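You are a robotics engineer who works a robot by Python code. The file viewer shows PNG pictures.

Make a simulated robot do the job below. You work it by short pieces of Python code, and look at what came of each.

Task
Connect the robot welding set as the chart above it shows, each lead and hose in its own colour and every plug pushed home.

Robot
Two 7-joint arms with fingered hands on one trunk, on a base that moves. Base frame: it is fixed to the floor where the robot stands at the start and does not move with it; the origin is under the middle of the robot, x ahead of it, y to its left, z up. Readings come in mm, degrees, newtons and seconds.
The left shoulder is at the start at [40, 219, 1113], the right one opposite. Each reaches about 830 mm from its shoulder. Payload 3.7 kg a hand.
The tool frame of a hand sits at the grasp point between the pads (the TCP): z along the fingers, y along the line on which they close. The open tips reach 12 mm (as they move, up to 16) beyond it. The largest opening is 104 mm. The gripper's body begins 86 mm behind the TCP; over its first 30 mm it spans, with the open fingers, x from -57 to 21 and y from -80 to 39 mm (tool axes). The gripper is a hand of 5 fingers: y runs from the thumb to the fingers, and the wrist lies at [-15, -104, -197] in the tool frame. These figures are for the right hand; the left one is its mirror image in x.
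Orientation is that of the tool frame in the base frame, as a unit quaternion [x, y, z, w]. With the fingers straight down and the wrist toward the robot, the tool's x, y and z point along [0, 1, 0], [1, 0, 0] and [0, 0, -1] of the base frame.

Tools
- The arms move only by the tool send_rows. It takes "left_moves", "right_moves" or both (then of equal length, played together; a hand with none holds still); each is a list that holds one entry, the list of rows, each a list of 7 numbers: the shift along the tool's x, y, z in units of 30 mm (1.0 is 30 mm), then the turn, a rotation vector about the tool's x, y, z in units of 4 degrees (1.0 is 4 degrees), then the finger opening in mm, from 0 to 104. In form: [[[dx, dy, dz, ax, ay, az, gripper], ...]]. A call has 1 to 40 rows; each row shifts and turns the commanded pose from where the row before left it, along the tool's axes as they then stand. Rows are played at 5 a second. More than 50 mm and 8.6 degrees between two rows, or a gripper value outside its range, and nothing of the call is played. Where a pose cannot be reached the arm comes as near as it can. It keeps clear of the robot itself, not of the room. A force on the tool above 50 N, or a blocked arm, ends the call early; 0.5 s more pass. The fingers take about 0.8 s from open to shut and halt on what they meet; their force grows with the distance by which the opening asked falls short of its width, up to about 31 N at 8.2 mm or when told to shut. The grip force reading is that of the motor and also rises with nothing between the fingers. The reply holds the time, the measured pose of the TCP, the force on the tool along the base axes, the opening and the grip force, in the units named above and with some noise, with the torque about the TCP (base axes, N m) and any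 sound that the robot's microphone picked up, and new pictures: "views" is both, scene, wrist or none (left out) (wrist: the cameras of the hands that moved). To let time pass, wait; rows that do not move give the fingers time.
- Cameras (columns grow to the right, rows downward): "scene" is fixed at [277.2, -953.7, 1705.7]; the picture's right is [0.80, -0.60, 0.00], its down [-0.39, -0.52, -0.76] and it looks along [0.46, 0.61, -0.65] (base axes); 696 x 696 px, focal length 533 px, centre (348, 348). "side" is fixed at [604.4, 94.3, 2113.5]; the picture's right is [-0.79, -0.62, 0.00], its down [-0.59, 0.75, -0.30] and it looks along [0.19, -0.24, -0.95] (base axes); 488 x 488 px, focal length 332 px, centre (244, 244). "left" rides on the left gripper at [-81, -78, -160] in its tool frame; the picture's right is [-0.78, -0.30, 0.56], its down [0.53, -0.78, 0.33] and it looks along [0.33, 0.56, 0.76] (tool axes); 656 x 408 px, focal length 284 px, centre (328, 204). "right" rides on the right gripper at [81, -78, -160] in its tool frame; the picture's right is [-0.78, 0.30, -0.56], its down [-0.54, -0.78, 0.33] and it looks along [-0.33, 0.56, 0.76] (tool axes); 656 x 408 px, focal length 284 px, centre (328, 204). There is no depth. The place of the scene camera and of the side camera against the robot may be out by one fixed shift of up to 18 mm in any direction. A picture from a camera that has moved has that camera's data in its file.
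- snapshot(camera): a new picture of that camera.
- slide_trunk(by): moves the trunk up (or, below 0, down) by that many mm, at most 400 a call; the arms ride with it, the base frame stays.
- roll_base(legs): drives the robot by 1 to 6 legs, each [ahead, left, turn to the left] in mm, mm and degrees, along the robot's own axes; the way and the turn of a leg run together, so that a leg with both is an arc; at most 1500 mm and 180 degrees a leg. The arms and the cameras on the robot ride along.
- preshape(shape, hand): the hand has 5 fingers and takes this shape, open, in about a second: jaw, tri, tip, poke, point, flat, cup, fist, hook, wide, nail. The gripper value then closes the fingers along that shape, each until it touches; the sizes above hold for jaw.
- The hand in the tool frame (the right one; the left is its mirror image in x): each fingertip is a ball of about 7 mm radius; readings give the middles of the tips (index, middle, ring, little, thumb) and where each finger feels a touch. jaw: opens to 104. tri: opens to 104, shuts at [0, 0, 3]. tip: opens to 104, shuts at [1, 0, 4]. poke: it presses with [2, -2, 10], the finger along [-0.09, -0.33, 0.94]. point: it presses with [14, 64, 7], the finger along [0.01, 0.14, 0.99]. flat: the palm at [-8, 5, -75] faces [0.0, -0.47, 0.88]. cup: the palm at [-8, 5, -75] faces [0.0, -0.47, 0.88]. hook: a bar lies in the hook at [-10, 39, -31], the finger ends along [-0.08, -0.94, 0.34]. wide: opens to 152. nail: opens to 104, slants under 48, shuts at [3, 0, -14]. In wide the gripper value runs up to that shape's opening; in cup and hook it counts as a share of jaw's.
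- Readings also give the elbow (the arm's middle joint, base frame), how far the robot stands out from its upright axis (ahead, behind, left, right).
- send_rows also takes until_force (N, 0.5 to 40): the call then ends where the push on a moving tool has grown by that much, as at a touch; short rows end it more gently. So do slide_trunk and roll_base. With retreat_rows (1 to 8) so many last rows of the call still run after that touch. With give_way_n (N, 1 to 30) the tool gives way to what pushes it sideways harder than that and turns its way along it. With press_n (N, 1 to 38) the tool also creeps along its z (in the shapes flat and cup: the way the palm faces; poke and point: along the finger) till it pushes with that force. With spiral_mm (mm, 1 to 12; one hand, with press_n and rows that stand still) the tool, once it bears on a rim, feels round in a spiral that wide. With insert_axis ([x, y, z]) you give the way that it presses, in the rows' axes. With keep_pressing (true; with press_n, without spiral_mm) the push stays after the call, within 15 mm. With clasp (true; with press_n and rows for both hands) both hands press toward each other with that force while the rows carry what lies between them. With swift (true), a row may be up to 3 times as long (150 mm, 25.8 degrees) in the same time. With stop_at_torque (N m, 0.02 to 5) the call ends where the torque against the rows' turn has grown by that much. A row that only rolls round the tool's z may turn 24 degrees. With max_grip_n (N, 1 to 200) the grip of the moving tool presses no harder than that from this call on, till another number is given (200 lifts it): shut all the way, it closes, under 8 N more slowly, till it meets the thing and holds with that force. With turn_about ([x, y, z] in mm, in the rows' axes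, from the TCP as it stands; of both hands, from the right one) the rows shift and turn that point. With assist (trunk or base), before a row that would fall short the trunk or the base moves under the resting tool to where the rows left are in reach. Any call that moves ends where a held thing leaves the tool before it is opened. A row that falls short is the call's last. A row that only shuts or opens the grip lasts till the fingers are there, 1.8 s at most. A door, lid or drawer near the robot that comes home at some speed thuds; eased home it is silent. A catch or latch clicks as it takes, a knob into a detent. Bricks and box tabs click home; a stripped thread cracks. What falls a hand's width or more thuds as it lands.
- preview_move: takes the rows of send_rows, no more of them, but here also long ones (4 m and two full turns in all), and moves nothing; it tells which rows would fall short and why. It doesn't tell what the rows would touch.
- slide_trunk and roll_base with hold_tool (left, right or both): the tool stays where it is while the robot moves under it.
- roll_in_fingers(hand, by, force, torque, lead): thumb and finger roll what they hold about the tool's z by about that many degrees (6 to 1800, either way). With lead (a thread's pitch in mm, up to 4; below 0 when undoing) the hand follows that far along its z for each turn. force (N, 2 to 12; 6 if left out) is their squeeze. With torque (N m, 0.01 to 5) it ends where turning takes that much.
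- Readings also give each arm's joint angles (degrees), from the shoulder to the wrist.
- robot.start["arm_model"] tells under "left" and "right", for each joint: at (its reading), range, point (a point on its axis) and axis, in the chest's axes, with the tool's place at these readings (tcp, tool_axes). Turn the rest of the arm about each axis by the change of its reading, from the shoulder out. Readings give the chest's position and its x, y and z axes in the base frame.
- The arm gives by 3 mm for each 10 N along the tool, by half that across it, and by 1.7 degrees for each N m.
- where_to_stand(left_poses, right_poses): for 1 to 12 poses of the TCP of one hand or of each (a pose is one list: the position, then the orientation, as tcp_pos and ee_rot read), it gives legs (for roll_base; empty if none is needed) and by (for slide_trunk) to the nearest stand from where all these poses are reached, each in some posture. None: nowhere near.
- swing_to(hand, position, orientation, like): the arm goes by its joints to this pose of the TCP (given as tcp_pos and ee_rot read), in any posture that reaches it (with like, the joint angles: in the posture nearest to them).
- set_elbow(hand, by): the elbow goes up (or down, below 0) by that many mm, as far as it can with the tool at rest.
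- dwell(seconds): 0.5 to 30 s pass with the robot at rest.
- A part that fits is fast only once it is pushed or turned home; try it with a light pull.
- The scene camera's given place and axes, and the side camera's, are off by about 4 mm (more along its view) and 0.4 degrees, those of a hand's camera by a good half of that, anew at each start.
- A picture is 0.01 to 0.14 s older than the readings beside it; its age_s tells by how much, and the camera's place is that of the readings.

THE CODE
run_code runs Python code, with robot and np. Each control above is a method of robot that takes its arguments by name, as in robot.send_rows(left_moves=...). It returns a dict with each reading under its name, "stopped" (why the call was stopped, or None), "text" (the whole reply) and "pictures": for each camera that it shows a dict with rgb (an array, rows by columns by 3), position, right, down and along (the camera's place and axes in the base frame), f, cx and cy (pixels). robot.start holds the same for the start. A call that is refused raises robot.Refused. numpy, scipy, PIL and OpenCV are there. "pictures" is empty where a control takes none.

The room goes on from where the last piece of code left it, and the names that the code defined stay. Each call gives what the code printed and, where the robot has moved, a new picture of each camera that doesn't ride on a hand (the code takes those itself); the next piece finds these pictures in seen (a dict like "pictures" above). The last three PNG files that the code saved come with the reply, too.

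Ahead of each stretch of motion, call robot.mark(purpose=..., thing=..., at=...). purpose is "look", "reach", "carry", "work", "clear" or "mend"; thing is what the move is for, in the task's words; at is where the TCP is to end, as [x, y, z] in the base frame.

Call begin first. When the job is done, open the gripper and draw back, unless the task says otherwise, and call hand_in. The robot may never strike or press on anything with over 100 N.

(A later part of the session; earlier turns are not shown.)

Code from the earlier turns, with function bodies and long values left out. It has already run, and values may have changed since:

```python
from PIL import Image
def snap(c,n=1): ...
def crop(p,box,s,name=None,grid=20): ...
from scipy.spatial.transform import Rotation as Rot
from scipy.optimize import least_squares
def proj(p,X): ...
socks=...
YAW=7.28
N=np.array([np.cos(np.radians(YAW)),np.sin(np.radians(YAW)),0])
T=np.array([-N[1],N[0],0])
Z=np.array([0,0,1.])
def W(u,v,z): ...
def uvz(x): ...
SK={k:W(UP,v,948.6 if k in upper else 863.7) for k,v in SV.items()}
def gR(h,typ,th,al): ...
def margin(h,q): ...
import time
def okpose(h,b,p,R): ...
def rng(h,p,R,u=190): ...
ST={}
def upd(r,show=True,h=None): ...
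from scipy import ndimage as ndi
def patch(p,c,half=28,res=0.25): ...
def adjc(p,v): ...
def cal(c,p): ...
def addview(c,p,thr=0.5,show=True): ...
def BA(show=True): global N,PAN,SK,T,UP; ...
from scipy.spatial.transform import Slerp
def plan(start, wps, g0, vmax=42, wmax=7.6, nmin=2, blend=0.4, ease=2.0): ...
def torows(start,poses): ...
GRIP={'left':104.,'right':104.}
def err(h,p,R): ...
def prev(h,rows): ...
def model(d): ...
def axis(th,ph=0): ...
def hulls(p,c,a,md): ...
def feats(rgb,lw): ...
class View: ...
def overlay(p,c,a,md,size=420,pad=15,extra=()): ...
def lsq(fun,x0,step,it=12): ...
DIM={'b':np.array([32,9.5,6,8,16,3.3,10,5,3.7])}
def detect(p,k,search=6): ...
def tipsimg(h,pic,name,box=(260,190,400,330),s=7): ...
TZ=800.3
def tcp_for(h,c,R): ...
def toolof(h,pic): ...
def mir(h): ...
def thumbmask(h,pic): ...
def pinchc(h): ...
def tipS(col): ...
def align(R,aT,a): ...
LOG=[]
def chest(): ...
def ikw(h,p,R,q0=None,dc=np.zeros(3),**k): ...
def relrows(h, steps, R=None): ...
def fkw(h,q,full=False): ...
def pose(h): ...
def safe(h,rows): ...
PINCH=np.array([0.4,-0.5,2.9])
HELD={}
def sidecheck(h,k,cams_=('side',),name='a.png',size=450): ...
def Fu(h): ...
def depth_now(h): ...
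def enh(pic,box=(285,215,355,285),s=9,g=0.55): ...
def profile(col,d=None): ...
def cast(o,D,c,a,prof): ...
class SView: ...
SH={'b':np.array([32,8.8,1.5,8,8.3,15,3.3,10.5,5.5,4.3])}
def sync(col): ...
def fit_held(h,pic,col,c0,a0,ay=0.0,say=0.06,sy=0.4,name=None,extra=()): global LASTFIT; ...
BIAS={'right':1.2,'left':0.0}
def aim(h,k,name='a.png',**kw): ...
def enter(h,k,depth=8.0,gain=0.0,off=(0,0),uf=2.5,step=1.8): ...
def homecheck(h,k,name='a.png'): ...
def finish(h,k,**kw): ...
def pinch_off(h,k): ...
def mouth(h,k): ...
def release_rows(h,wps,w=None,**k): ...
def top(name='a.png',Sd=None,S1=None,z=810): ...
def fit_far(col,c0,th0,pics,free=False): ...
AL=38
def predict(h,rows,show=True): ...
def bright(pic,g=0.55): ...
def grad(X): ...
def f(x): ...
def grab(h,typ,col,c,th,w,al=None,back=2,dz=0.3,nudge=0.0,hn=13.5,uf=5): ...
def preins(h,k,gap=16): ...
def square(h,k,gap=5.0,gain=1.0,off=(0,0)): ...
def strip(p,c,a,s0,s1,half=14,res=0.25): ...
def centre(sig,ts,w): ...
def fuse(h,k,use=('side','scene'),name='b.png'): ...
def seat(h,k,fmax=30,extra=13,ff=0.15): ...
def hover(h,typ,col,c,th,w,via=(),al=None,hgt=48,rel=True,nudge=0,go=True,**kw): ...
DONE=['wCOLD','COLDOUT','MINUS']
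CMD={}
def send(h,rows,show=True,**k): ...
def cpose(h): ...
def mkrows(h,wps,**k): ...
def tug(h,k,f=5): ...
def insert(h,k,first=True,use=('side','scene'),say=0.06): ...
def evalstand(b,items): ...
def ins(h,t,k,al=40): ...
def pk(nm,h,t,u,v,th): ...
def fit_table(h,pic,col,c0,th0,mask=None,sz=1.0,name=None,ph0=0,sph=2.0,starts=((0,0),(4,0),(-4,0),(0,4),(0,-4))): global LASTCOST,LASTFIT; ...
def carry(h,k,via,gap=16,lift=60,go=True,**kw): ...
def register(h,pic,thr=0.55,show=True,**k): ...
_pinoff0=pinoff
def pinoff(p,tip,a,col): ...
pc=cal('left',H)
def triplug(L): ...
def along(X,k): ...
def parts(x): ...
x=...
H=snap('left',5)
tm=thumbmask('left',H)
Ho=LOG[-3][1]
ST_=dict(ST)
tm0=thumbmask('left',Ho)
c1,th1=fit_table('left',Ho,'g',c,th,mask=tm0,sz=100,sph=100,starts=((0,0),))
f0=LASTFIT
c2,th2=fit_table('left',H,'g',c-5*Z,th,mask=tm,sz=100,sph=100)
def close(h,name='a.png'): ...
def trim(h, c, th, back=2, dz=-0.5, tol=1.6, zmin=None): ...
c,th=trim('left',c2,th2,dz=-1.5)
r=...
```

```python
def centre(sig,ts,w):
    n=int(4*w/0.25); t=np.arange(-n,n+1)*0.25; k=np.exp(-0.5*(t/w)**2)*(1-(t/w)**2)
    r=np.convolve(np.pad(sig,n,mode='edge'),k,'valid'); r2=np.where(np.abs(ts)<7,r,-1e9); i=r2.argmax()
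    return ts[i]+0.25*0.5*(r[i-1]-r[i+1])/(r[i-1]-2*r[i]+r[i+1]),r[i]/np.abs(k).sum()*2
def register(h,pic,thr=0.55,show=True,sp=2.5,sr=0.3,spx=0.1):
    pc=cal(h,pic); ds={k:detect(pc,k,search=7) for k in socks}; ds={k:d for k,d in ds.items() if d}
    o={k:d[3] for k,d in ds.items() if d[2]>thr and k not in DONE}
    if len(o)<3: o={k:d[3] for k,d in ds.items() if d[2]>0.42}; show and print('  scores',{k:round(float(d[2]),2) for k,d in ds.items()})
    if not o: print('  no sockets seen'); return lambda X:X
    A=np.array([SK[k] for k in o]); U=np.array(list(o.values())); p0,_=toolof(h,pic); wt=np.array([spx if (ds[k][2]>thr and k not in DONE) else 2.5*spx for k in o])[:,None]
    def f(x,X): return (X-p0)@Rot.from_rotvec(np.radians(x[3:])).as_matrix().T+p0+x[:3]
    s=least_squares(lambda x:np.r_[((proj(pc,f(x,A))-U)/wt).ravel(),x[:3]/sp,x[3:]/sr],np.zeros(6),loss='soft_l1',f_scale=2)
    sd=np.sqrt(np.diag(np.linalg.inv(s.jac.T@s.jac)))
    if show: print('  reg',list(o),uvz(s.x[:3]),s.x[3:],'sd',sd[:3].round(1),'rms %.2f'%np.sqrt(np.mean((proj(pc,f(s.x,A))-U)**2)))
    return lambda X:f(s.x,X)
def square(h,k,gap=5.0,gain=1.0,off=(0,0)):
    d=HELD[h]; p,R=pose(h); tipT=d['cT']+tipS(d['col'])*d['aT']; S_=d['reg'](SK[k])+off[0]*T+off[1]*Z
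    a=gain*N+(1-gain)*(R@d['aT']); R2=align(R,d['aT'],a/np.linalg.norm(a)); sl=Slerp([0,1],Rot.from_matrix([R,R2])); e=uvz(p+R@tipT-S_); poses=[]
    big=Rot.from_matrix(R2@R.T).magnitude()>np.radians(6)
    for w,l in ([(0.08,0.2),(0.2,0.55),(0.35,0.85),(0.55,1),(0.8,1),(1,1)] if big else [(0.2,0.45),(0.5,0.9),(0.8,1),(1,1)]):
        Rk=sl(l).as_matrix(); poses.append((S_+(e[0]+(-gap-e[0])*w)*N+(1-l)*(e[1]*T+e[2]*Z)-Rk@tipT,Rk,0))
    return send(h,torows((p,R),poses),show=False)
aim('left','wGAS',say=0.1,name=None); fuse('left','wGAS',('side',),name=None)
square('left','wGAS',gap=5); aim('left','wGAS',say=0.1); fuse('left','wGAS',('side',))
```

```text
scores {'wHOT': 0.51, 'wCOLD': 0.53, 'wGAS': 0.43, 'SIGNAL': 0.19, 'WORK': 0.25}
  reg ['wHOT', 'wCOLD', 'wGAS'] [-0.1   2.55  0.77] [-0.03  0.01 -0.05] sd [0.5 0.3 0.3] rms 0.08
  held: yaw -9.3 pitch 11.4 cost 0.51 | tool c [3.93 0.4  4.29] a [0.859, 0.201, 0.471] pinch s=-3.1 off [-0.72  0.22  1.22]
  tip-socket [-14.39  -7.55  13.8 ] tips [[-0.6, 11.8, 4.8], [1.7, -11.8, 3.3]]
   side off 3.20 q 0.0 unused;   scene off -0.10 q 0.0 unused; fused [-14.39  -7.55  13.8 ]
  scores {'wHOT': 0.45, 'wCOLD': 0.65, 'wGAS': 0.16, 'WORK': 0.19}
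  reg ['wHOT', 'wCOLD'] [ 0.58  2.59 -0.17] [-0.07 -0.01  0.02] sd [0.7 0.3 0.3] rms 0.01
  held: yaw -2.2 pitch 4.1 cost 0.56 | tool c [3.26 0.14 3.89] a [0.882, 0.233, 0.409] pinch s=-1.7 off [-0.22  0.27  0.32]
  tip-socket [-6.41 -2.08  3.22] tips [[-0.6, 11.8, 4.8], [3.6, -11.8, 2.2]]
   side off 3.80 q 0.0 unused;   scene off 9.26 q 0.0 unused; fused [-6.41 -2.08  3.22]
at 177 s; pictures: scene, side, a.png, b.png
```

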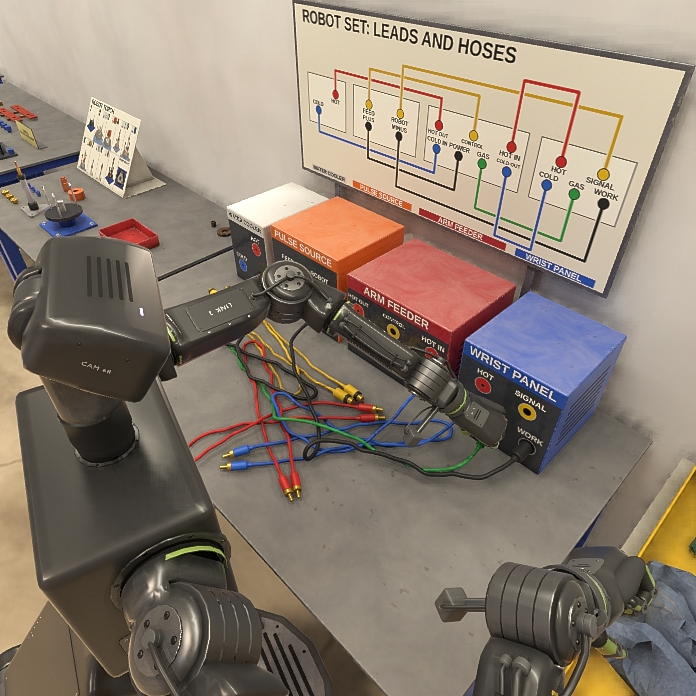

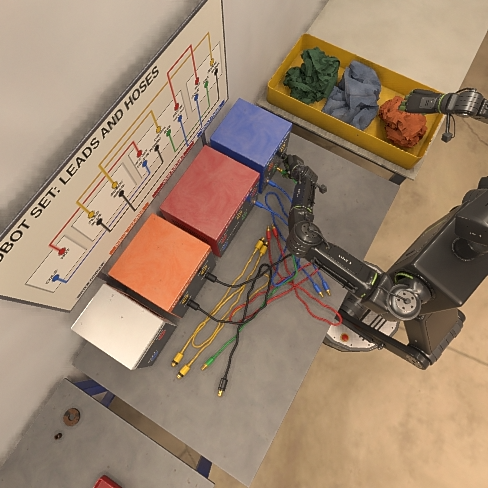

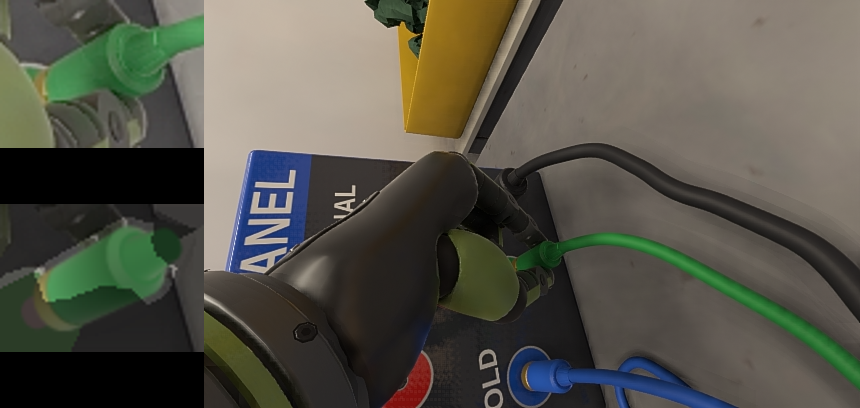

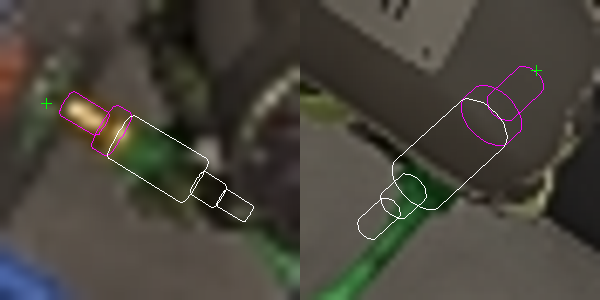

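```python
Hn=snap('left',3); Hp=LOG[-1][1]; print(np.abs(Hn['rgb'][220:290,300:380].astype(int)-Hp['rgb'][220:290,300:380]).mean())
Sd=cal('side',snap('side',8)); d=HELD['left']; tip=SK['wGAS']+W(*d['e'])
S_,ts,m=strip(Sd,tip,d['aW'],-12,-3,half=16); print(np.c_[ts,S_][::6].round().T); print(_pinoff0(Sd,tip,d['aW'],'g'))
pe=bright(cal('left',Hn)); p,R=toolof('left',Hn)
Image.fromarray(np.hstack([overlay(pe,p+R@d['cT0'],R@d['aT'],model(DIM['g']),size=500,pad=8),overlay(Sd,tip-tipS('g')*d['aW'],d['aW'],model(DIM['g']),size=500,pad=25,extra=[SK['wGAS']])])).save('a.png'); top('b.png');
```

```text
4.304940476190477
[[-16. -14. -13. -12. -10.  -8.  -7.  -6.  -4.  -2.  -1.   0.   2.   4.   5.   6.   8.  10.  11.  12.  14.  16.]
 [ 72.  70.  70.  73.  82. 102. 139. 185. 207. 186. 145. 107.  84.  78.  77.  76.  74.  73.  73.  73.  72.  71.]
 [ 64.  61.  59.  59.  65.  81. 116. 159. 180. 159. 120.  85.  66.  63.  64.  66.  66.  66.  66.  66.  66.  66.]
 [ 55.  49.  43.  38.  37.  45.  73. 110. 128. 108.  73.  43.  32.  36.  44.  51.  55.  57.  59.  59.  59.  59.]]
(np.float64(0.4930297455664206), np.float64(7.996845121091024), array([-0.04,  0.88, -0.48]))
at 178 s; pictures: a.png, b.png
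```

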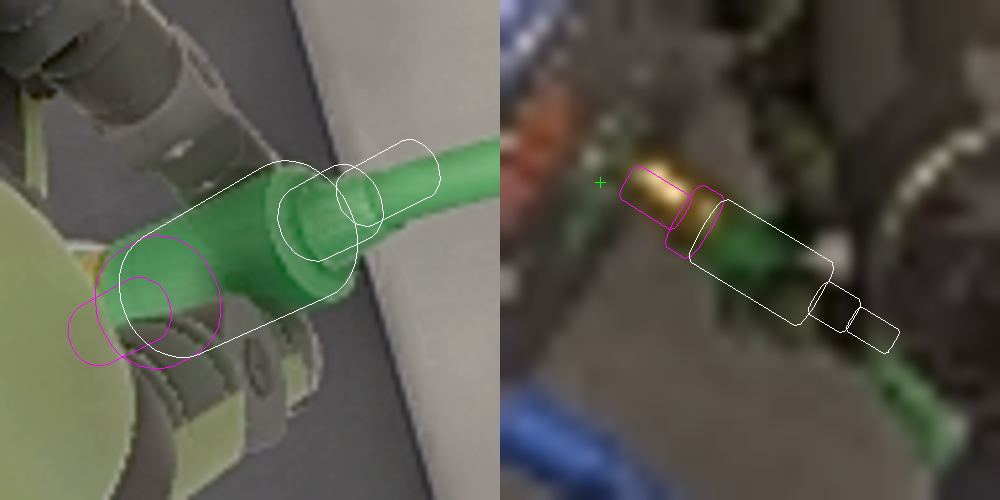

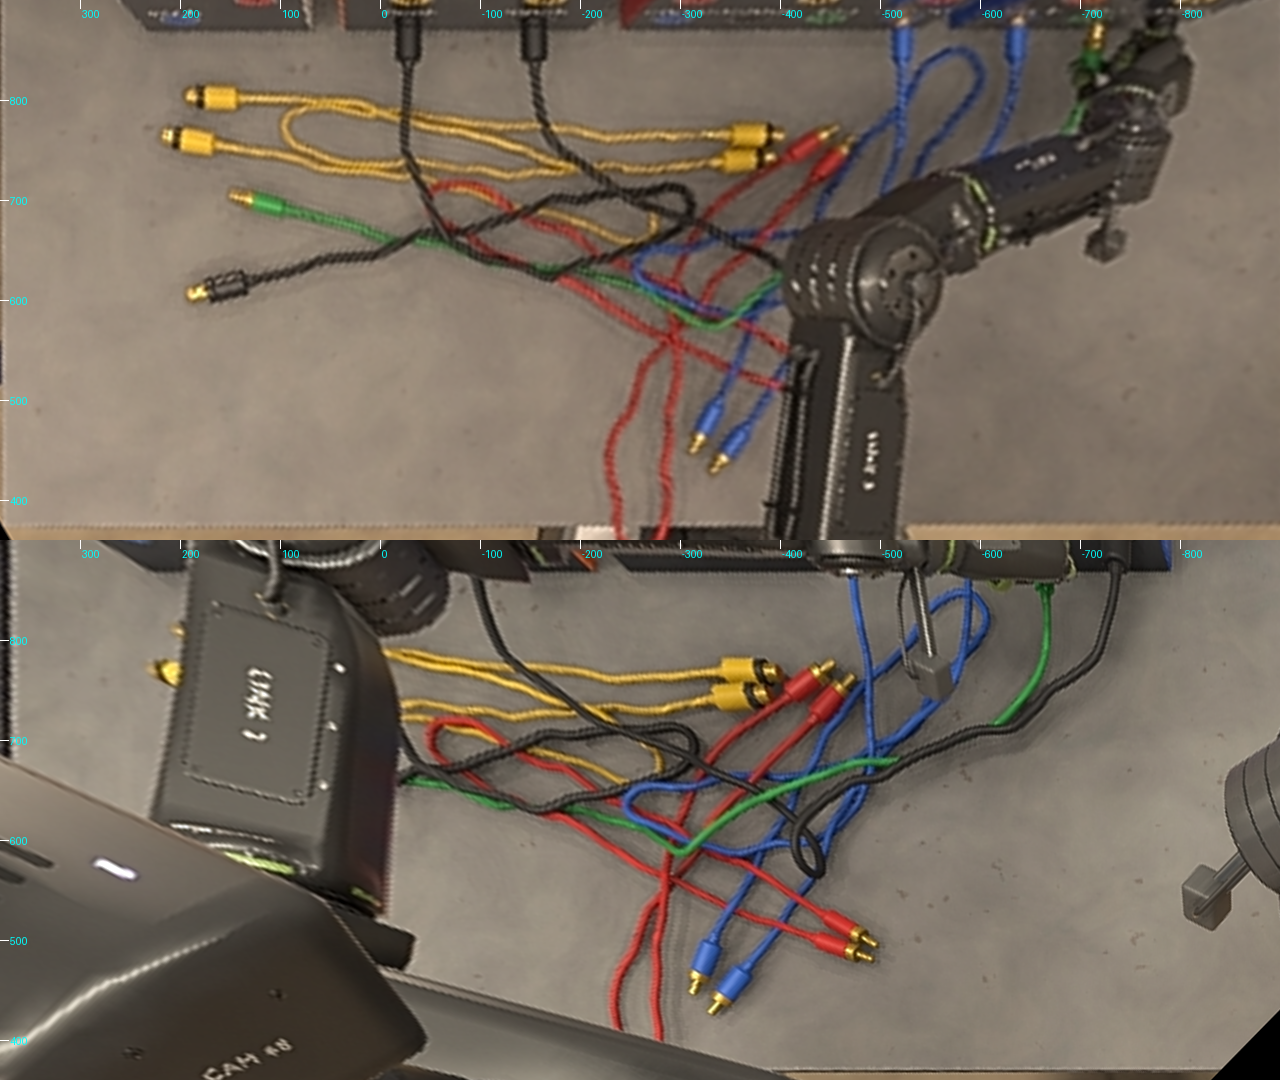

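```python
p,R=pose('left'); CMD['left']=None
Rg=gR('left','L',YAW-42,AL); pt=tcp_for('left',W(735,-800,TZ+9.5),Rg)
robot.mark(purpose="mend",thing="green hose plug, slack and new pinch",at=list(pt))
rows=mkrows('left',[(p-45*N+35*Z,gR('left','L',YAW,33),0),(pt+70*Z+15*T,Rg,0),(pt+22*Z,Rg,0)],vmax=30); predict('left',rows)
if safe('left',rows):
    r=send('left',rows)
    r=send('left',mkrows('left',[(pt,Rg,0)],vmax=5,ease=1),until_force=5); err('left',pt,Rg)
    H=snap('left',3); LOG.append(('down g',H,dict(ST))); crop(bright(H),(256,170,456,330),3,'a.png',0)
```

```text
predicted q [  75.    3.  -95.   55.  117.  -34. -100.] e 0.0 elbow [ 597. -392. 1069.] lowest 1069
t 180.8 stopped: None
  left uvz [ 731.66 -801.27  836.4 ] F [-0.7  1.6 -0.6] w 5.2 g 30.7 q [74.5, 4.0, -93.1, 55.7, 114.3, -34.4, -98.0] elb [ 597. -386. 1067.]
  | left_touch: [[0.4, 7.8, 3.9], -, -, -, [-0.5, -7.9, 2.8]]
  | left joints allow a turn about the tool's z of: [60.0, -70.0]
t 182.3 stopped: None
  left uvz [ 732.5  -800.27  815.1 ] F [0.77 1.31 3.2 ] w 5.1 g 30.9 q [71.8, 2.9, -91.8, 52.7, 114.1, -34.6, -101.2] elb [ 588. -393. 1051.]
  | left_touch: [[-0.7, 7.7, 3.2], -, -, -, [-0.3, -7.6, 3.1]]
  | left joints allow a turn about the tool's z of: [50.0, -160.0]
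  err uvz [-0.94 -1.33  3.28] rot [-0.18  0.18  0.1 ]
at 182 s; pictures: scene, side, a.png
```

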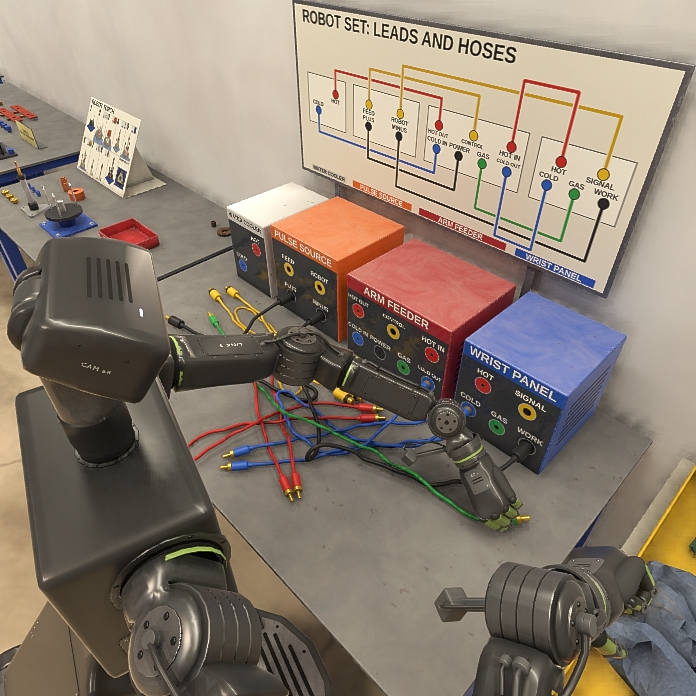

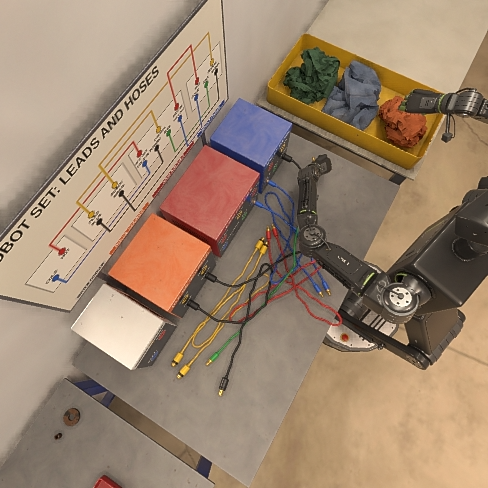

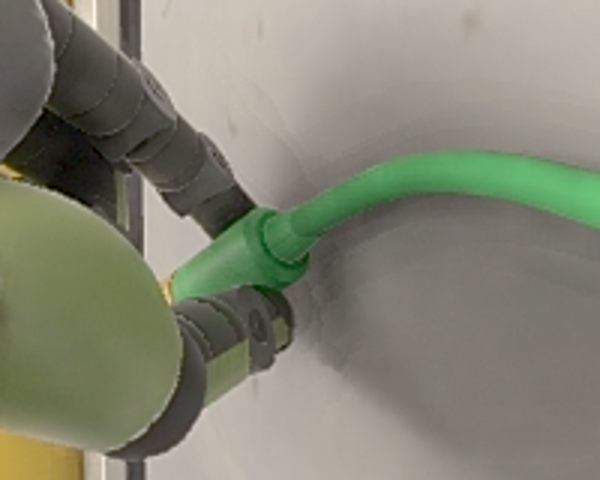

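```python
r=send('left',relrows('left',[W(-2,9,0.5),W(-2,9,0)])+[[0,0,0,0,0,0,30.]])
H=snap('left',4); LOG.append(('open g',H,dict(ST))); p,R=toolof('left',H)
c,th=fit_table('left',H,'g',np.r_[(p+R@np.array([2,0,4.]))[:2],809.5],YAW-48,mask=thumbmask('left',H),sz=2,sph=3); print(R.T@(c-p))
Image.fromarray(np.hstack([LASTFIT,np.array(crop(bright(H),(256,170,456,330),2.55,None,0))])).save('a.png')
```

```text
t 184.4 stopped: None
  left uvz [ 728.92 -784.09  814.9 ] F [ 0.19 -0.12 -0.8 ] w 29.4 g 0.1 q [72.3, 6.9, -93.2, 58.8, 112.1, -33.0, -98.0] elb [ 596. -373. 1056.]
  | left joints allow a turn about the tool's z of: [80.0, -170.0]
  table: c [ 813.77 -673.06  810.94] uv [ 721.92 -770.75  810.94] th -68.6 pitch 5.1 cost 0.49
[-13.02  -3.93  -4.95]
at 184 s; pictures: scene, side, a.png
```

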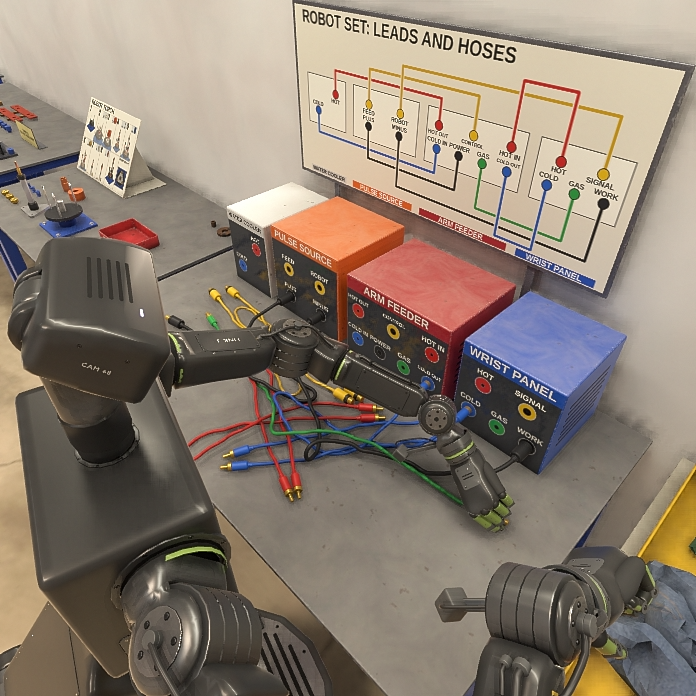

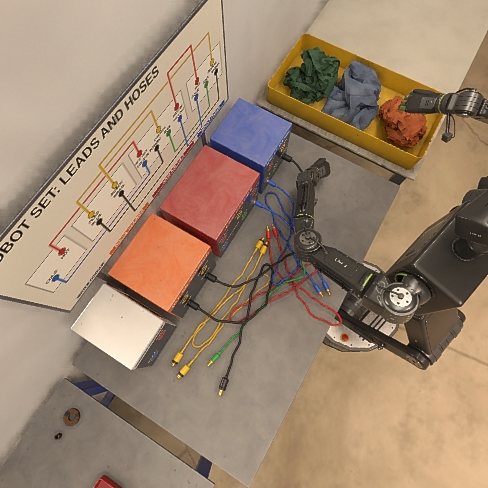

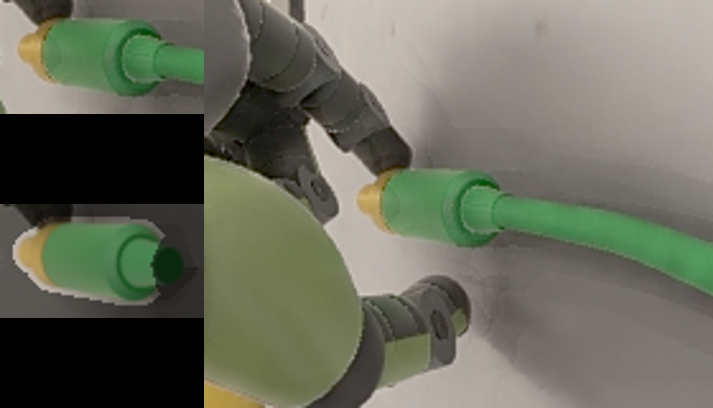

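```python
import os; print(os.cpu_count())
def lsq(fun,x0,step,it=12):
    x=np.array(x0,float); step=np.array(step,float); lam=0.005; I=np.eye(len(x))
    def rob(r): return r/np.sqrt(np.sqrt(1+(r/1.5)**2)/2+0.5)
    r=rob(fun(x))
    for k in range(it):
        sg=1 if k%2==0 else -1
        J=np.array([(rob(fun(x+sg*I[i]*step[i]))-r)*sg for i in range(len(x))]).T
        Hh=J.T@J; g=J.T@r; ok=False
        for t in range(3):
            dx=-np.linalg.solve(Hh+lam*np.diag(np.diag(Hh))+1e-6*I,g); best=None
            for m in (1,2.5,5):
                r2=rob(fun(x+m*dx*step))
                if r2@r2<(r@r if best is None else best[1]@best[1]): best=(x+m*dx*step,r2)
                else: break
            if best: x,r=best; lam/=3; ok=True; break
            lam=max(lam*8,0.05)
        if (not ok and k>0) or (ok and np.abs(dx).max()<0.05 and k>0): break
    return x,r@r/len(r)
def cast(o,D,c,a,prof):
    oc=o-c; os_=np.float32(oc@a); op=(oc-os_*a).astype(np.float32); a32=a.astype(np.float32); ds=D@a32; Dp=D-ds[:,None]*a32
    A0=(Dp*Dp).sum(1); B0=Dp@op; C0_=op@op; rm=max(max(q[1],q[3]) for q in prof)
    ix=np.nonzero(B0*B0-A0*(C0_-rm*rm)>0)[0]; ds=ds[ix]; A0=A0[ix]; B0=B0[ix]
    tb=np.full(len(ix),np.inf,np.float32); sg=np.full(len(ix),-1)
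    for i,(s0,r0,s1,r1,lb) in enumerate(prof):
        s0,r0,s1,r1=float(s0),float(r0),float(s1),float(r1)
        if abs(s1-s0)<1e-6:
            if (r1>r0)!=(os_<s0): continue
            t=(s0-os_)/ds; r2=A0*t*t+2*B0*t+C0_; ok=(r2>=min(r0,r1)**2)&(r2<=max(r0,r1)**2)
        else:
            k=(r1-r0)/(s1-s0); e=r0+k*(os_-s0); A=A0-k*k*ds*ds; B=B0-k*e*ds; C=C0_-e*e; di=B*B-A*C
            t=(-B-np.sqrt(np.maximum(di,0)))/A; s=os_+t*ds; ok=(di>0)&(s>=s0)&(s<=s1)
        ok&=t<tb; tb=np.where(ok,t,tb); sg[ok]=i
    h=sg>=0; t=tb[h]; hit=ix[h]; sg=sg[h]; rad=op+t[:,None]*Dp[hit]; rad/=np.linalg.norm(rad,axis=1)[:,None]+1e-9
    pr=np.array(prof,np.float32); nn=np.c_[-(pr[:,3]-pr[:,1]),pr[:,2]-pr[:,0]]; nn/=np.linalg.norm(nn,axis=1)[:,None]+1e-9
    return hit,sg,nn[sg,:1]*a32+nn[sg,1:]*rad,os_+t*ds[h]
import scipy.sparse as sp
_init0=SView.__init__ if not hasattr(SView,'_fast') else _init0
def _init(s,p,c,a,prof,mask=None,ss=3,pad=3):
    s.sel=None; _init0(s,p,c,a,prof,mask,ss,pad)
    # sparse map from the sub-pixels that matter to the masked pixels (box average and a small blur)
    ys,xs=np.nonzero(s.M); k1=np.convolve(np.repeat([0.107,0.786,0.107],ss)/ss,[1],'same'); oy,ox=np.meshgrid(np.arange(-ss,2*ss),np.arange(-ss,2*ss),indexing='ij'); w=np.outer(k1,k1).ravel()
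    Y=np.clip(ys[:,None]*ss+oy.ravel(),0,s.h*ss-1); X=np.clip(xs[:,None]*ss+ox.ravel(),0,s.w*ss-1); u,inv=np.unique((Y*s.w*ss+X).ravel(),return_inverse=True)
    s.K=sp.csr_matrix((np.tile(w,len(ys)).astype(np.float32),(np.repeat(np.arange(len(ys)),len(w)),inv)),shape=(len(ys),len(u))); s.Ds=s.D[u].astype(np.float32); s.Im=s.I[s.M]; s.Bm=s.B[s.M]
def _rows(s,D,c,a,prof):
    hit,sg,n,sv=cast(s.p['position'],D,c,a,prof); lb=np.array([q[4] for q in prof])[sg]
    e1=np.array([-a[1],a[0],0]); e1/=np.linalg.norm(e1); x,y,z=(n@np.array([e1,np.cross(a,e1),a],np.float32).T).T; b0,b1,b2,b3=[(lb==i).astype(np.float32) for i in range(4)]; side=b0*(np.abs(z)<0.05)*sv/20
    F=np.zeros((len(D),19),np.float32); F[hit]=np.array([b0+b1+b2+b3,b0*x,b0*y,b0*z,b0*z*z,b0*x*y,b0*(x*x-y*y),b0*x*z,b0*y*z,side,side*y,b0*(sg==0),b1,b1*x,b1*y,b1*z,b2,b2*y,b3]).T; return F
def _feat(s,c,a,prof): return ndi.gaussian_filter(_rows(s,s.D.astype(np.float32),c,a,prof).reshape(s.h,s.ss,s.w,s.ss,-1).mean((1,3)),(0.5,0.5,0))
def _res(s,c,a,prof,img=False):
    A=(s.K@_rows(s,s.Ds,c,a,prof)).astype(float); y=s.Im-(1-A[:,:1])*s.Bm; reg=0.05*np.eye(19); reg[0,0]=1e-6
    co=np.linalg.solve(A.T@A+reg,A.T@y); r=A@co-y; Aw=A/np.sqrt(1+(r*r).sum(1)/0.8)[:,None]; co=np.linalg.solve(Aw.T@A+reg,Aw.T@y)
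    if img: F=s.feat(c,a,prof); return np.clip((F@co+(1-F[...,:1])*s.B)**2-10,0,255)*np.where(s.M,1,0.3)[...,None]
    r=A@co-y; return ((r-0.55*r.mean(1,keepdims=True))/0.25).ravel()
SView.__init__=_init; SView.feat=_feat; SView.res=_res; SView._fast=True
ST_=dict(ST)
for i,h,col in [(1,'right','b'),(9,'right','b')]:
    nm,pic,s_=LOG[i]; ST.update(s_); p,R=toolof(h,pic); t0=time.time(); fit_held(h,pic,col,p+R@np.array([0.6,0.1,5.]),R@np.array([-0.82,0,0.57]),say=0.3); t1=time.time(); register(h,pic,show=False); print(nm,t1-t0,time.time()-t1)
ST.update(ST_); t0=time.time(); snap('left',5); print('snap',time.time()-t0)
```

```text
2
  held: yaw -1.0 pitch 0.9 cost 0.92 | tool c [1.18 0.05 5.58] a [-0.828, -0.018, 0.561] pinch s=-1.3 off [-1.38 -0.02 -2.03]
pre wCOLD2 0.6867170333862305 0.6777710914611816
  held: yaw -3.2 pitch 3.2 cost 0.69 | tool c [1.63 0.11 4.97] a [-0.85, -0.057, 0.523] pinch s=-1.1 off [-0.54 -0.03 -0.88]
pre COLDOUT 0.8091144561767578 0.5758144855499268
snap 3.1010940074920654
at 184 s; pictures: none, as the robot has not moved
```

```python
def send2(rl,rr,delay=(0,0),**k):
    n=max(len(rl)+delay[0],len(rr)+delay[1]); z=lambda g:[0,0,0,0,0,0,float(g)]
    A=[z(GRIP['left'])]*delay[0]+rl; B=[z(GRIP['right'])]*delay[1]+rr; A+=[z(A[-1][6])]*(n-len(A)); B+=[z(B[-1][6])]*(n-len(B))
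    t=robot.preview_move(left_moves=[A],right_moves=[B])['text']
    if not t.startswith('every row'): print('PREVIEW:',t.split('\n')[0][:400]); return None
    r=upd(robot.send_rows(left_moves=[A],right_moves=[B],**k)); GRIP.update(left=A[-1][6],right=B[-1][6]); CMD.clear(); return r
def hover_wps(h,typ,c,th,w,via=(),al=None,hgt=48,nudge=0):
    Rg=gR(h,typ,th,al or AL); pt=tcp_for(h,c-2*axis(th),Rg)+nudge*Rg[:,1]
    return [(W(*v[:3]),gR(h,typ,YAW+v[3],al or AL),w) for v in via]+[(pt+(hgt+35)*Z,Rg,w),(pt+hgt*Z,Rg,w)]
CMD.clear(); p,R=pose('left')
rl=mkrows('left',[(p+70*Z,R,30),(W(680,-480,1000),gR('left','L',YAW+5,AL),30),(W(690,-130,1040),gR('left','L',YAW+55,AL),32)],vmax=45); predict('left',rl)
rr=mkrows('right',hover_wps('right','L',c,th,30)); predict('right',rr)
robot.mark(purpose="reach",thing="green hose plug",at=list(c))
r=send2(rl,rr,delay=(0,max(0,len(rl)-len(rr))))
if r and not r['stopped']:
    H=snap('right',4); LOG.append(('above g',H,dict(ST))); c,th=fit_table('right',H,'g',c,th,name='a.png',sz=2,sph=4)
```

```text
predicted q [ 121.  108. -102.  131.   60.  -71.   -9.] e 0.0 elbow [ 316.    1. 1107.] lowest 1061
  predicted q [  88.   23. -111.   99.   31.  -74.   53.] e 0.0 elbow [ 448. -917. 1136.] lowest 1136
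t 189.3 stopped: None
  left uvz [ 692.23 -127.45 1033.2 ] F [-0.12 -0.19 -0.1 ] w 30.9 g 0.2 q [116.3, 108.2, -99.4, 131.2, 59.4, -69.2, -7.5] elb [ 310.    1. 1115.]
  right uvz [ 722.48 -768.95  861.3 ] F [ 0.28 -0.14  0.3 ] w 31.6 g 0.1 q [87.9, 23.9, -110.7, 98.8, 30.6, -74.1, 52.1] elb [ 443. -918. 1133.]
  | left joints allow a turn about the tool's z of: [170.0, -80.0]
  | right joints allow a turn about the tool's z of: [140.0, -130.0]
code81:33: RuntimeWarning: invalid value encountered in divide
  t=(-B-np.sqrt(np.maximum(di,0)))/A; s=os_+t*ds; ok=(di>0)&(s>=s0)&(s<=s1)
code81:33: RuntimeWarning: divide by zero encountered in divide
  t=(-B-np.sqrt(np.maximum(di,0)))/A; s=os_+t*ds; ok=(di>0)&(s>=s0)&(s<=s1)
  table: c [ 809.63 -672.85  810.08] uv [ 717.84 -770.02  810.08] th -70.2 pitch 5.4 cost 0.89
at 189 s; pictures: scene, side, a.png
```

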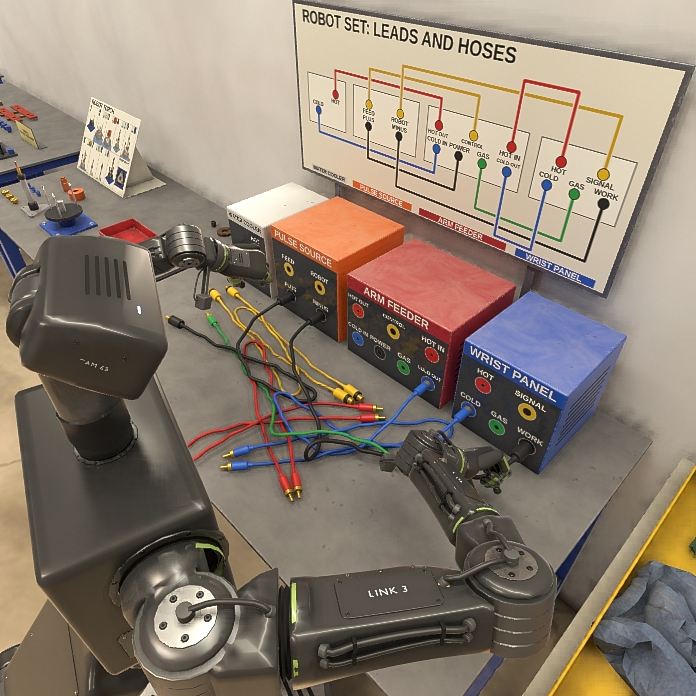

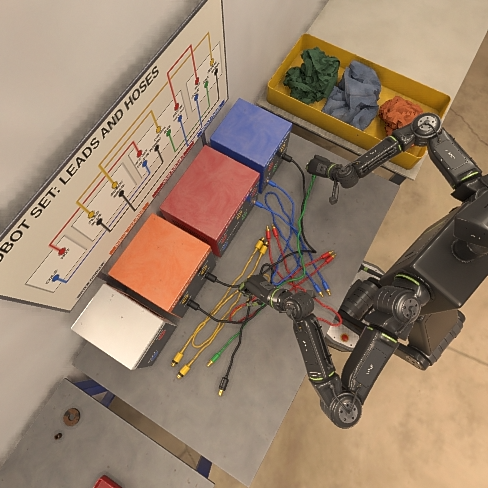

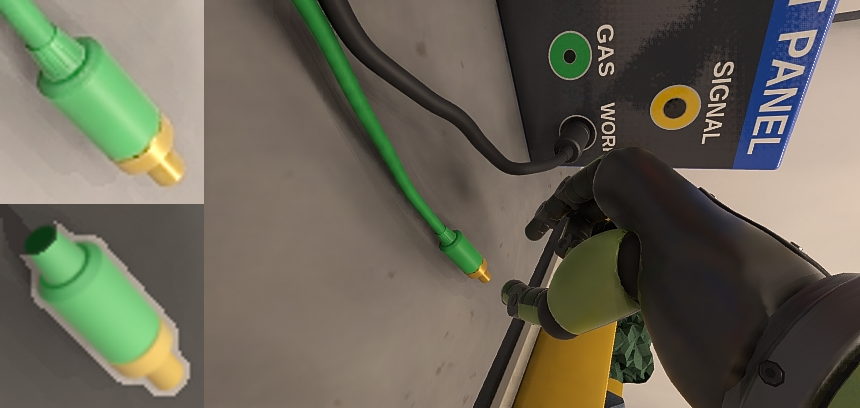

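```python
np.seterr(all='ignore')
def grab(h,typ,col,c,th,w,al=None,back=2,dz=-0.5,nudge=0.0,hn=13.5,uf=5,ph=0):
    Rg=gR(h,typ,th,al or AL); pt=tcp_for(h,c-back*axis(th)+dz*Z,Rg); y=Rg[:,1]
    p,R=pose(h); hgt=p[2]-pt[2]; CMD[h]=None
    wps=[(pt+max(hn+6,0.5*hgt)*Z+nudge*y,Rg,w)]
    if nudge: wps+=[(pt+hn*Z+nudge*y,Rg,w),(pt+0.65*hn*Z+0.2*nudge*y,Rg,w),(pt+0.3*hn*Z,Rg,w)]
    r=send(h,mkrows(h,wps+[(pt,Rg,w)],vmax=5,ease=1,blend=0.25),until_force=uf); err(h,pt,Rg)
    H=snap(h,3); LOG.append(('open '+col,H,dict(ST))); p,R=toolof(h,H)
    cT=R.T@(c-p); cT[1]=0
    HELD[h]=dict(col=col,typ=typ,cT=cT,aT=R.T@axis(th,ph),al=(al or AL)-ph)
    return r
def pick(h,typ,col,c,th,w,ph=0,name='c.png',back=2,**k):
    r=grab(h,typ,col,c,th,w,ph=ph,back=back,**k)
    if r['stopped'] and pose(h)[0][2]>c[2]+7: crop(bright(LOG[-1][1]),(228,150,428,340),3,name,0); return False
    trim(h,c,th,back=back); HELD[h]['aT']=pose(h)[1].T@axis(th,ph); return close(h,name)
def aim(h,k,name='a.png',n=3,**kw):
    d=HELD[h]; H=snap(h,n); LOG.append(('pre '+k,H,dict(ST))); p,R=toolof(h,H); reg=register(h,H)
    kw.setdefault('ay',float(d['aT'][1]))
    cW,aW,cT,aT=fit_held(h,H,d['col'],p+R@d.get('cT0',d['cT']),R@d['aT'],**kw); d['cT0']=cT
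    v=cW-H['position']; v/=np.linalg.norm(v); v-=aW*(v@aW); cW=cW-BIAS[h]*v/np.linalg.norm(v)
    d.update(cT=R.T@(cW-p),aT=aT)
    e=uvz(cW+tipS(d['col'])*aW-reg(SK[k])); print('  tip-socket',e,'tips',np.array(ST[h+'_fingertips'])[[0,4]].tolist()); d.update(e=e,reg=reg,aW=aW)
    if name: Image.fromarray(np.hstack([LASTFIT,H['rgb']])).save(name)
    return e
def pinoff(p,tip,a,col):
    Lp,Rp=DIM[col][4],DIM[col][5]; S_,ts,m=strip(p,tip,a,-min(Lp-4,11),-2.5,half=Rp+12)
    t,q=centre(S_[:,0]-S_[:,2],ts,Rp+0.8)
    if p['f']<400: t-=np.interp(tip@T,[-700,-500,-150,200],[0.8,0.1,-0.6,-0.9])
    return t,(q if q>22 else 0),m
if pick('right','L','g',c,th,30,ph=5,al=44):
    r=carry('right','wGAS',[(745,-720,880,-30)],lift=45,vmax=30)
    if r and not r['stopped']:
        e=aim('right','wGAS',say=0.1); e=fuse('right','wGAS',('side',))
```

```text
t 191.9 stopped: None
  right uvz [ 717.58 -764.7   813.6 ] F [-0.32  0.65  0.5 ] w 31.6 g 0.1 q [81.6, 18.2, -114.3, 93.5, 23.0, -78.9, 56.2] elb [ 455. -893. 1096.]
  | right joints allow a turn about the tool's z of: [110.0, -130.0]
  err uvz [-0.63  0.71  0.38] rot [-0.15  0.05  0.01]
  table: c [ 810.58 -674.24  810.5 ] uv [ 718.61 -771.52  810.5 ] th -63.1 pitch 1.7 cost 1.38
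  off: along 1.6 side 0.2 up 0.3
  centre in tool [-2.75 -0.01  4.8 ]
  closed w 10.0 g 30.9 F [0.0, 0.7, -0.6] touch [[1.1, 9.1, 3.3], None, None, None, [-0.3, -8.0, 3.0]] tips [[0.9, 11.7, 4.4], [0.1, -12.0, 1.2]]
  held: yaw -77.9 pitch 7.1 cost 0.96 | tool c [-2.25 -0.51  3.97] a [-0.798, -0.007, 0.602] pinch s=-2.9 off [0.43 0.34 0.58]
  hold ok: True
  predicted q [ 102.   10. -145.   66.   29.   25.   30.] e 0.0 elbow [ 478. -851. 1203.] lowest 1103
t 197.5 stopped: None
  right uvz [ 813.34 -681.96  865.5 ] F [-0.42 -0.95 -0.2 ] w 9.6 g 30.9 q [102.9, 9.2, -145.4, 65.7, 30.2, 24.8, 30.0] elb [ 477. -855. 1204.]
  | right_touch: [[0.5, 9.6, 3.2], -, -, -, [0.9, -8.0, 3.4]]
  | right joints allow a turn about the tool's z of: [130.0, -250.0]
  err uvz [ 0.57 -1.32  1.66] rot [ 0.32 -0.14 -0.23]
  reg ['HOTOUT', 'COLDIN', 'POWER', 'CONTROL', 'fGAS', 'HOTIN'] [-1.1  -0.7   0.09] [ 0.07  0.04 -0.07] sd [0.5 0.5 0.2] rms 0.03
  held: yaw -1.8 pitch 3.6 cost 0.85 | tool c [-0.99 -0.48  2.62] a [-0.833, -0.034, 0.553] pinch s=-1.5 off [0.99 0.23 1.51]
  tip-socket [-16.24  -2.7    5.31] tips [[0.9, 11.7, 4.4], [1.6, -12.1, 2.2]]
   side off -3.29 q 50.6 ;   scene off -8.00 q 0.0 unused; fused [-16.24  -4.61   6.86]
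at 199 s; pictures: scene, side, c.png, a.png, b.png
```

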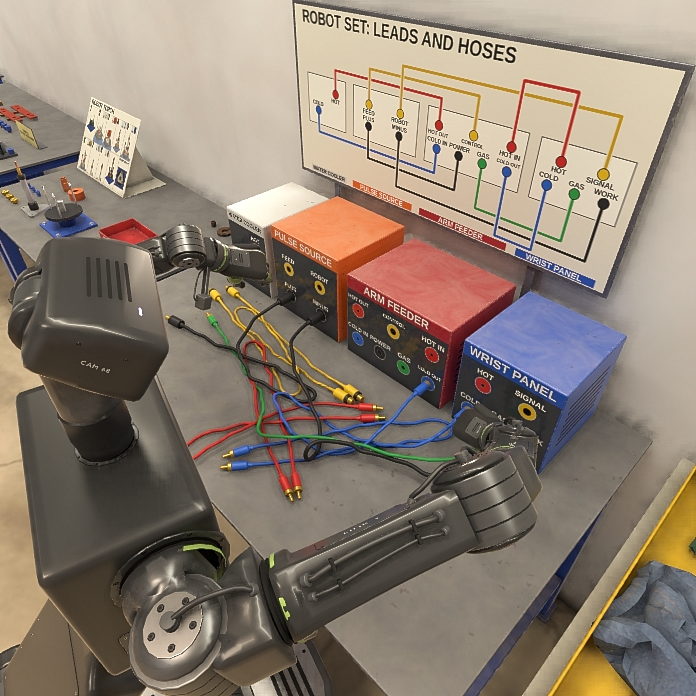

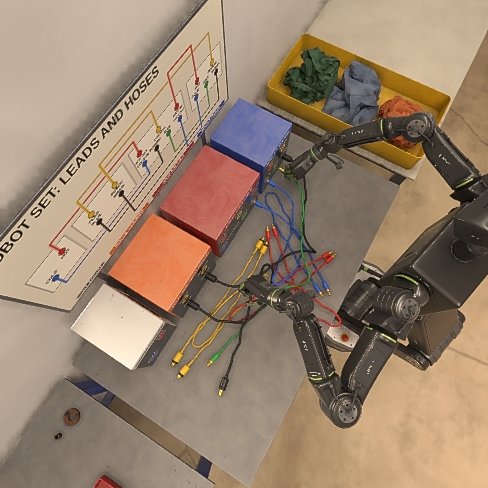

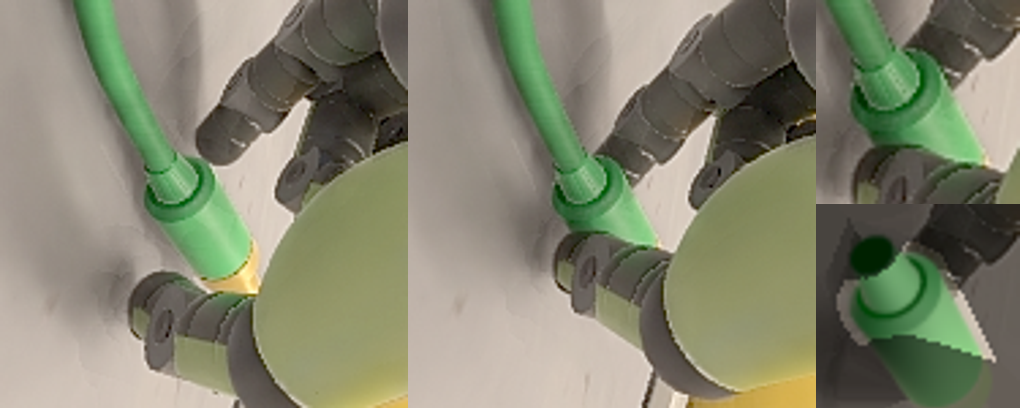

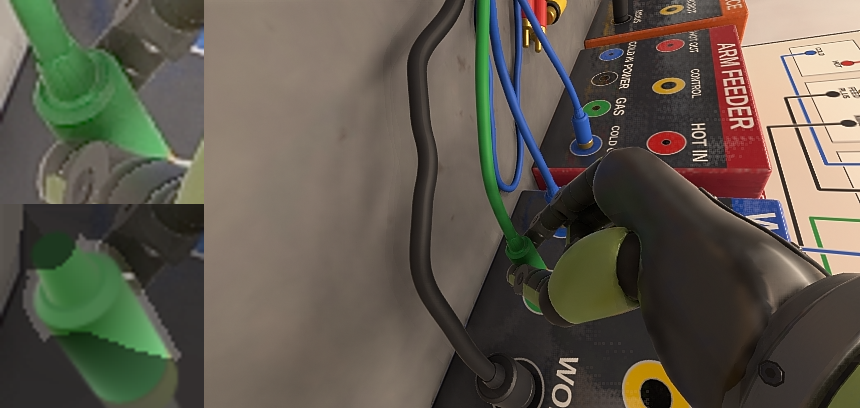

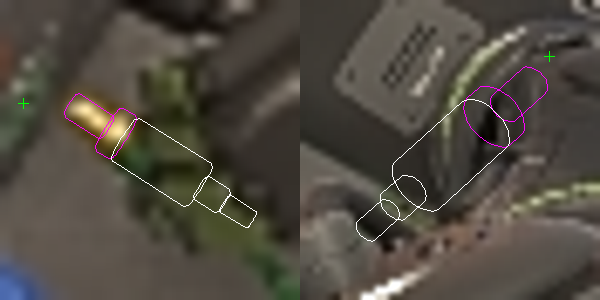

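```python
e=aim('right','wGAS',say=0.1,name=None); e=fuse('right','wGAS',('side',),name=None)
square('right','wGAS',gap=4.5); e=aim('right','wGAS',say=0.1); e=fuse('right','wGAS',('side',))
```

```text
reg ['HOTOUT', 'COLDIN', 'POWER', 'CONTROL', 'fGAS', 'HOTIN'] [-1.06 -0.64  0.12] [ 0.05  0.06 -0.06] sd [0.5 0.5 0.2] rms 0.03
  held: yaw -4.4 pitch 7.1 cost 0.68 | tool c [-1.62 -0.31  3.86] a [-0.863, -0.078, 0.499] pinch s=-2.8 off [ 0.48 -0.11  0.82]
  tip-socket [-15.33  -4.32   6.94] tips [[0.9, 11.7, 4.4], [1.6, -12.1, 2.2]]
   side off -1.81 q 48.3 ;   scene off -10.09 q 0.0 unused; fused [-15.33  -5.38   7.79]
  reg ['HOTOUT', 'COLDIN', 'POWER', 'CONTROL', 'fGAS', 'HOTIN'] [0.42 0.65 0.53] [-0.01  0.11  0.03] sd [0.4 0.5 0.2] rms 0.03
  held: yaw -0.6 pitch 4.1 cost 0.75 | tool c [-2.09 -0.59  3.71] a [-0.9, -0.102, 0.424] pinch s=-3.2 off [0.44 0.06 0.95]
  tip-socket [-5.15  0.52  2.18] tips [[0.9, 11.7, 4.4], [1.6, -12.1, 2.2]]
   side off 1.47 q 50.4 ;   scene off -5.07 q 0.0 unused; fused [-5.15  1.36  1.46]
at 204 s; pictures: scene, side, a.png, b.png
```

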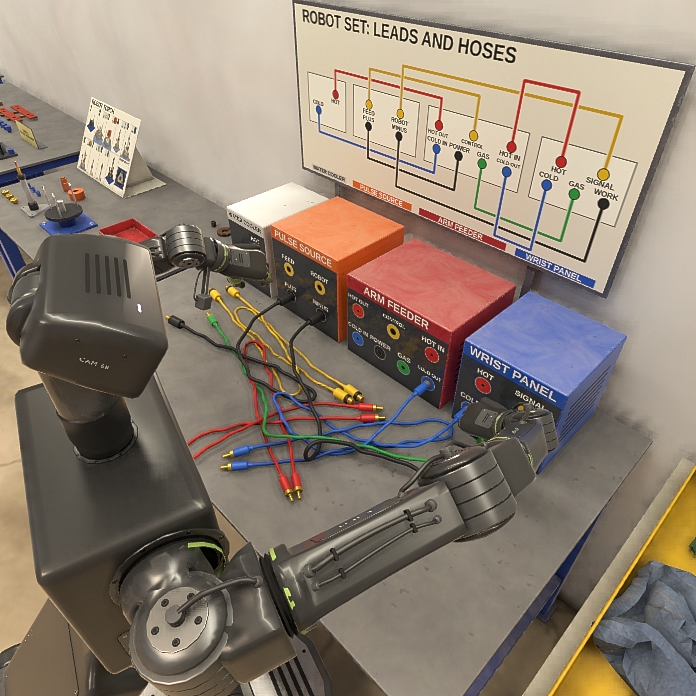

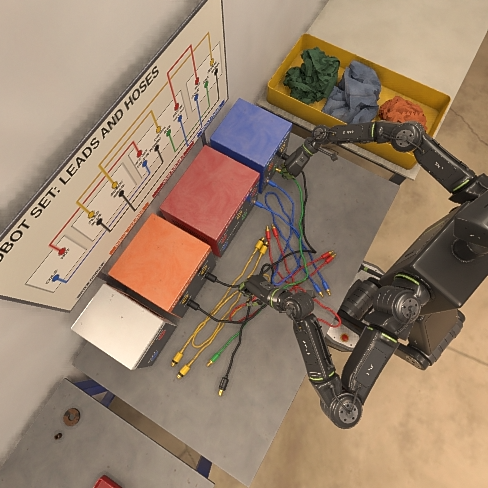

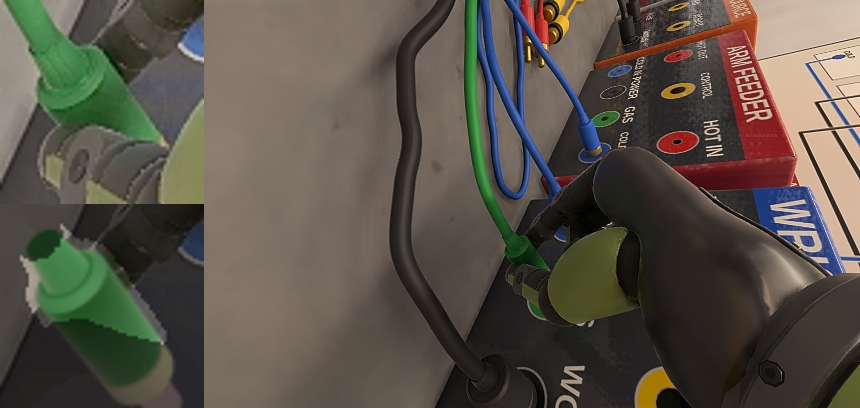

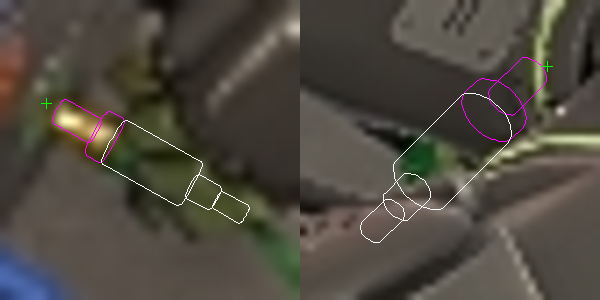

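```python
def quick(h,k,say=0.1,side=True):
    d=HELD[h]; H=snap(h,1); Sd=cal('side',snap('side',2)); t0=time.time(); p,R=toolof(h,H); reg=d['reg']
    cW,aW,cT,aT=fit_held(h,H,d['col'],p+R@d['cT0'],R@d['aT'],say=say,ay=float(d['aT'][1])); d['cT0']=cT
    v=cW-H['position']; v/=np.linalg.norm(v); v-=aW*(v@aW); cW=cW-BIAS[h]*v/np.linalg.norm(v); tS=tipS(d['col'])
    e=uvz(cW+tS*aW-reg(SK[k])); tip=SK[k]+W(*e); t,q,m2=pinoff(Sd,tip,aW,d['col']); x=np.zeros(2)
    if side and q>0 and abs(t)<5:
        m=np.cross(N,tip-H['position']); m=uvz(m/np.linalg.norm(m))[1:]
        x=np.linalg.lstsq(np.array([m/0.6,np.array([m[1],-m[0]])/1.5,uvz(m2)[1:]/0.6]),np.array([0,0,t/0.6]),rcond=None)[0]
    dw=x[0]*T+x[1]*Z; a=aW+dw*0.8/tS; a/=np.linalg.norm(a)
    d.update(cT=R.T@(cW+0.2*dw-p),aT=R.T@a,aW=a,e=e+np.r_[0,x]); print('  quick',e,'side %.1f q %.0f'%(t,q),'->',d['e'],'%.1fs'%(time.time()-t0)); return d['e']
e1=quick('right','wGAS').copy(); e2=quick('right','wGAS').copy(); dr=np.clip((e2-e1)[1:],-1,1); print('drift',dr)
if np.hypot(e2[1],e2[2])<7:
    r,dep=enter('right','wGAS',off=tuple(-dr*1.0),depth=7.5,uf=3.0,step=2.2)
    mouth('right','wGAS'); H=snap('right',2); crop(bright(H),(250,180,400,330),3,'a.png',0)
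```

```text
held: yaw 10.4 pitch -1.0 cost 0.91 | tool c [-0.99  0.07  4.07] a [-0.859, 0.088, 0.504] pinch s=-2.3 off [ 0.24 -0.07  0.41]
  quick [-6.49  9.23 -2.35] side -10.4 q 25 -> [-6.49  9.23 -2.35] 1.3s
  held: yaw 9.5 pitch 0.7 cost 0.89 | tool c [-0.89  0.06  4.1 ] a [-0.875, 0.072, 0.479] pinch s=-2.3 off [ 0.15 -0.09  0.29]
  quick [-6.48  8.58 -1.32] side -11.4 q 29 -> [-6.48  8.58 -1.32] 0.9s
drift [-0.65  1.  ]
at 209 s; pictures: none, as the robot has not moved
```

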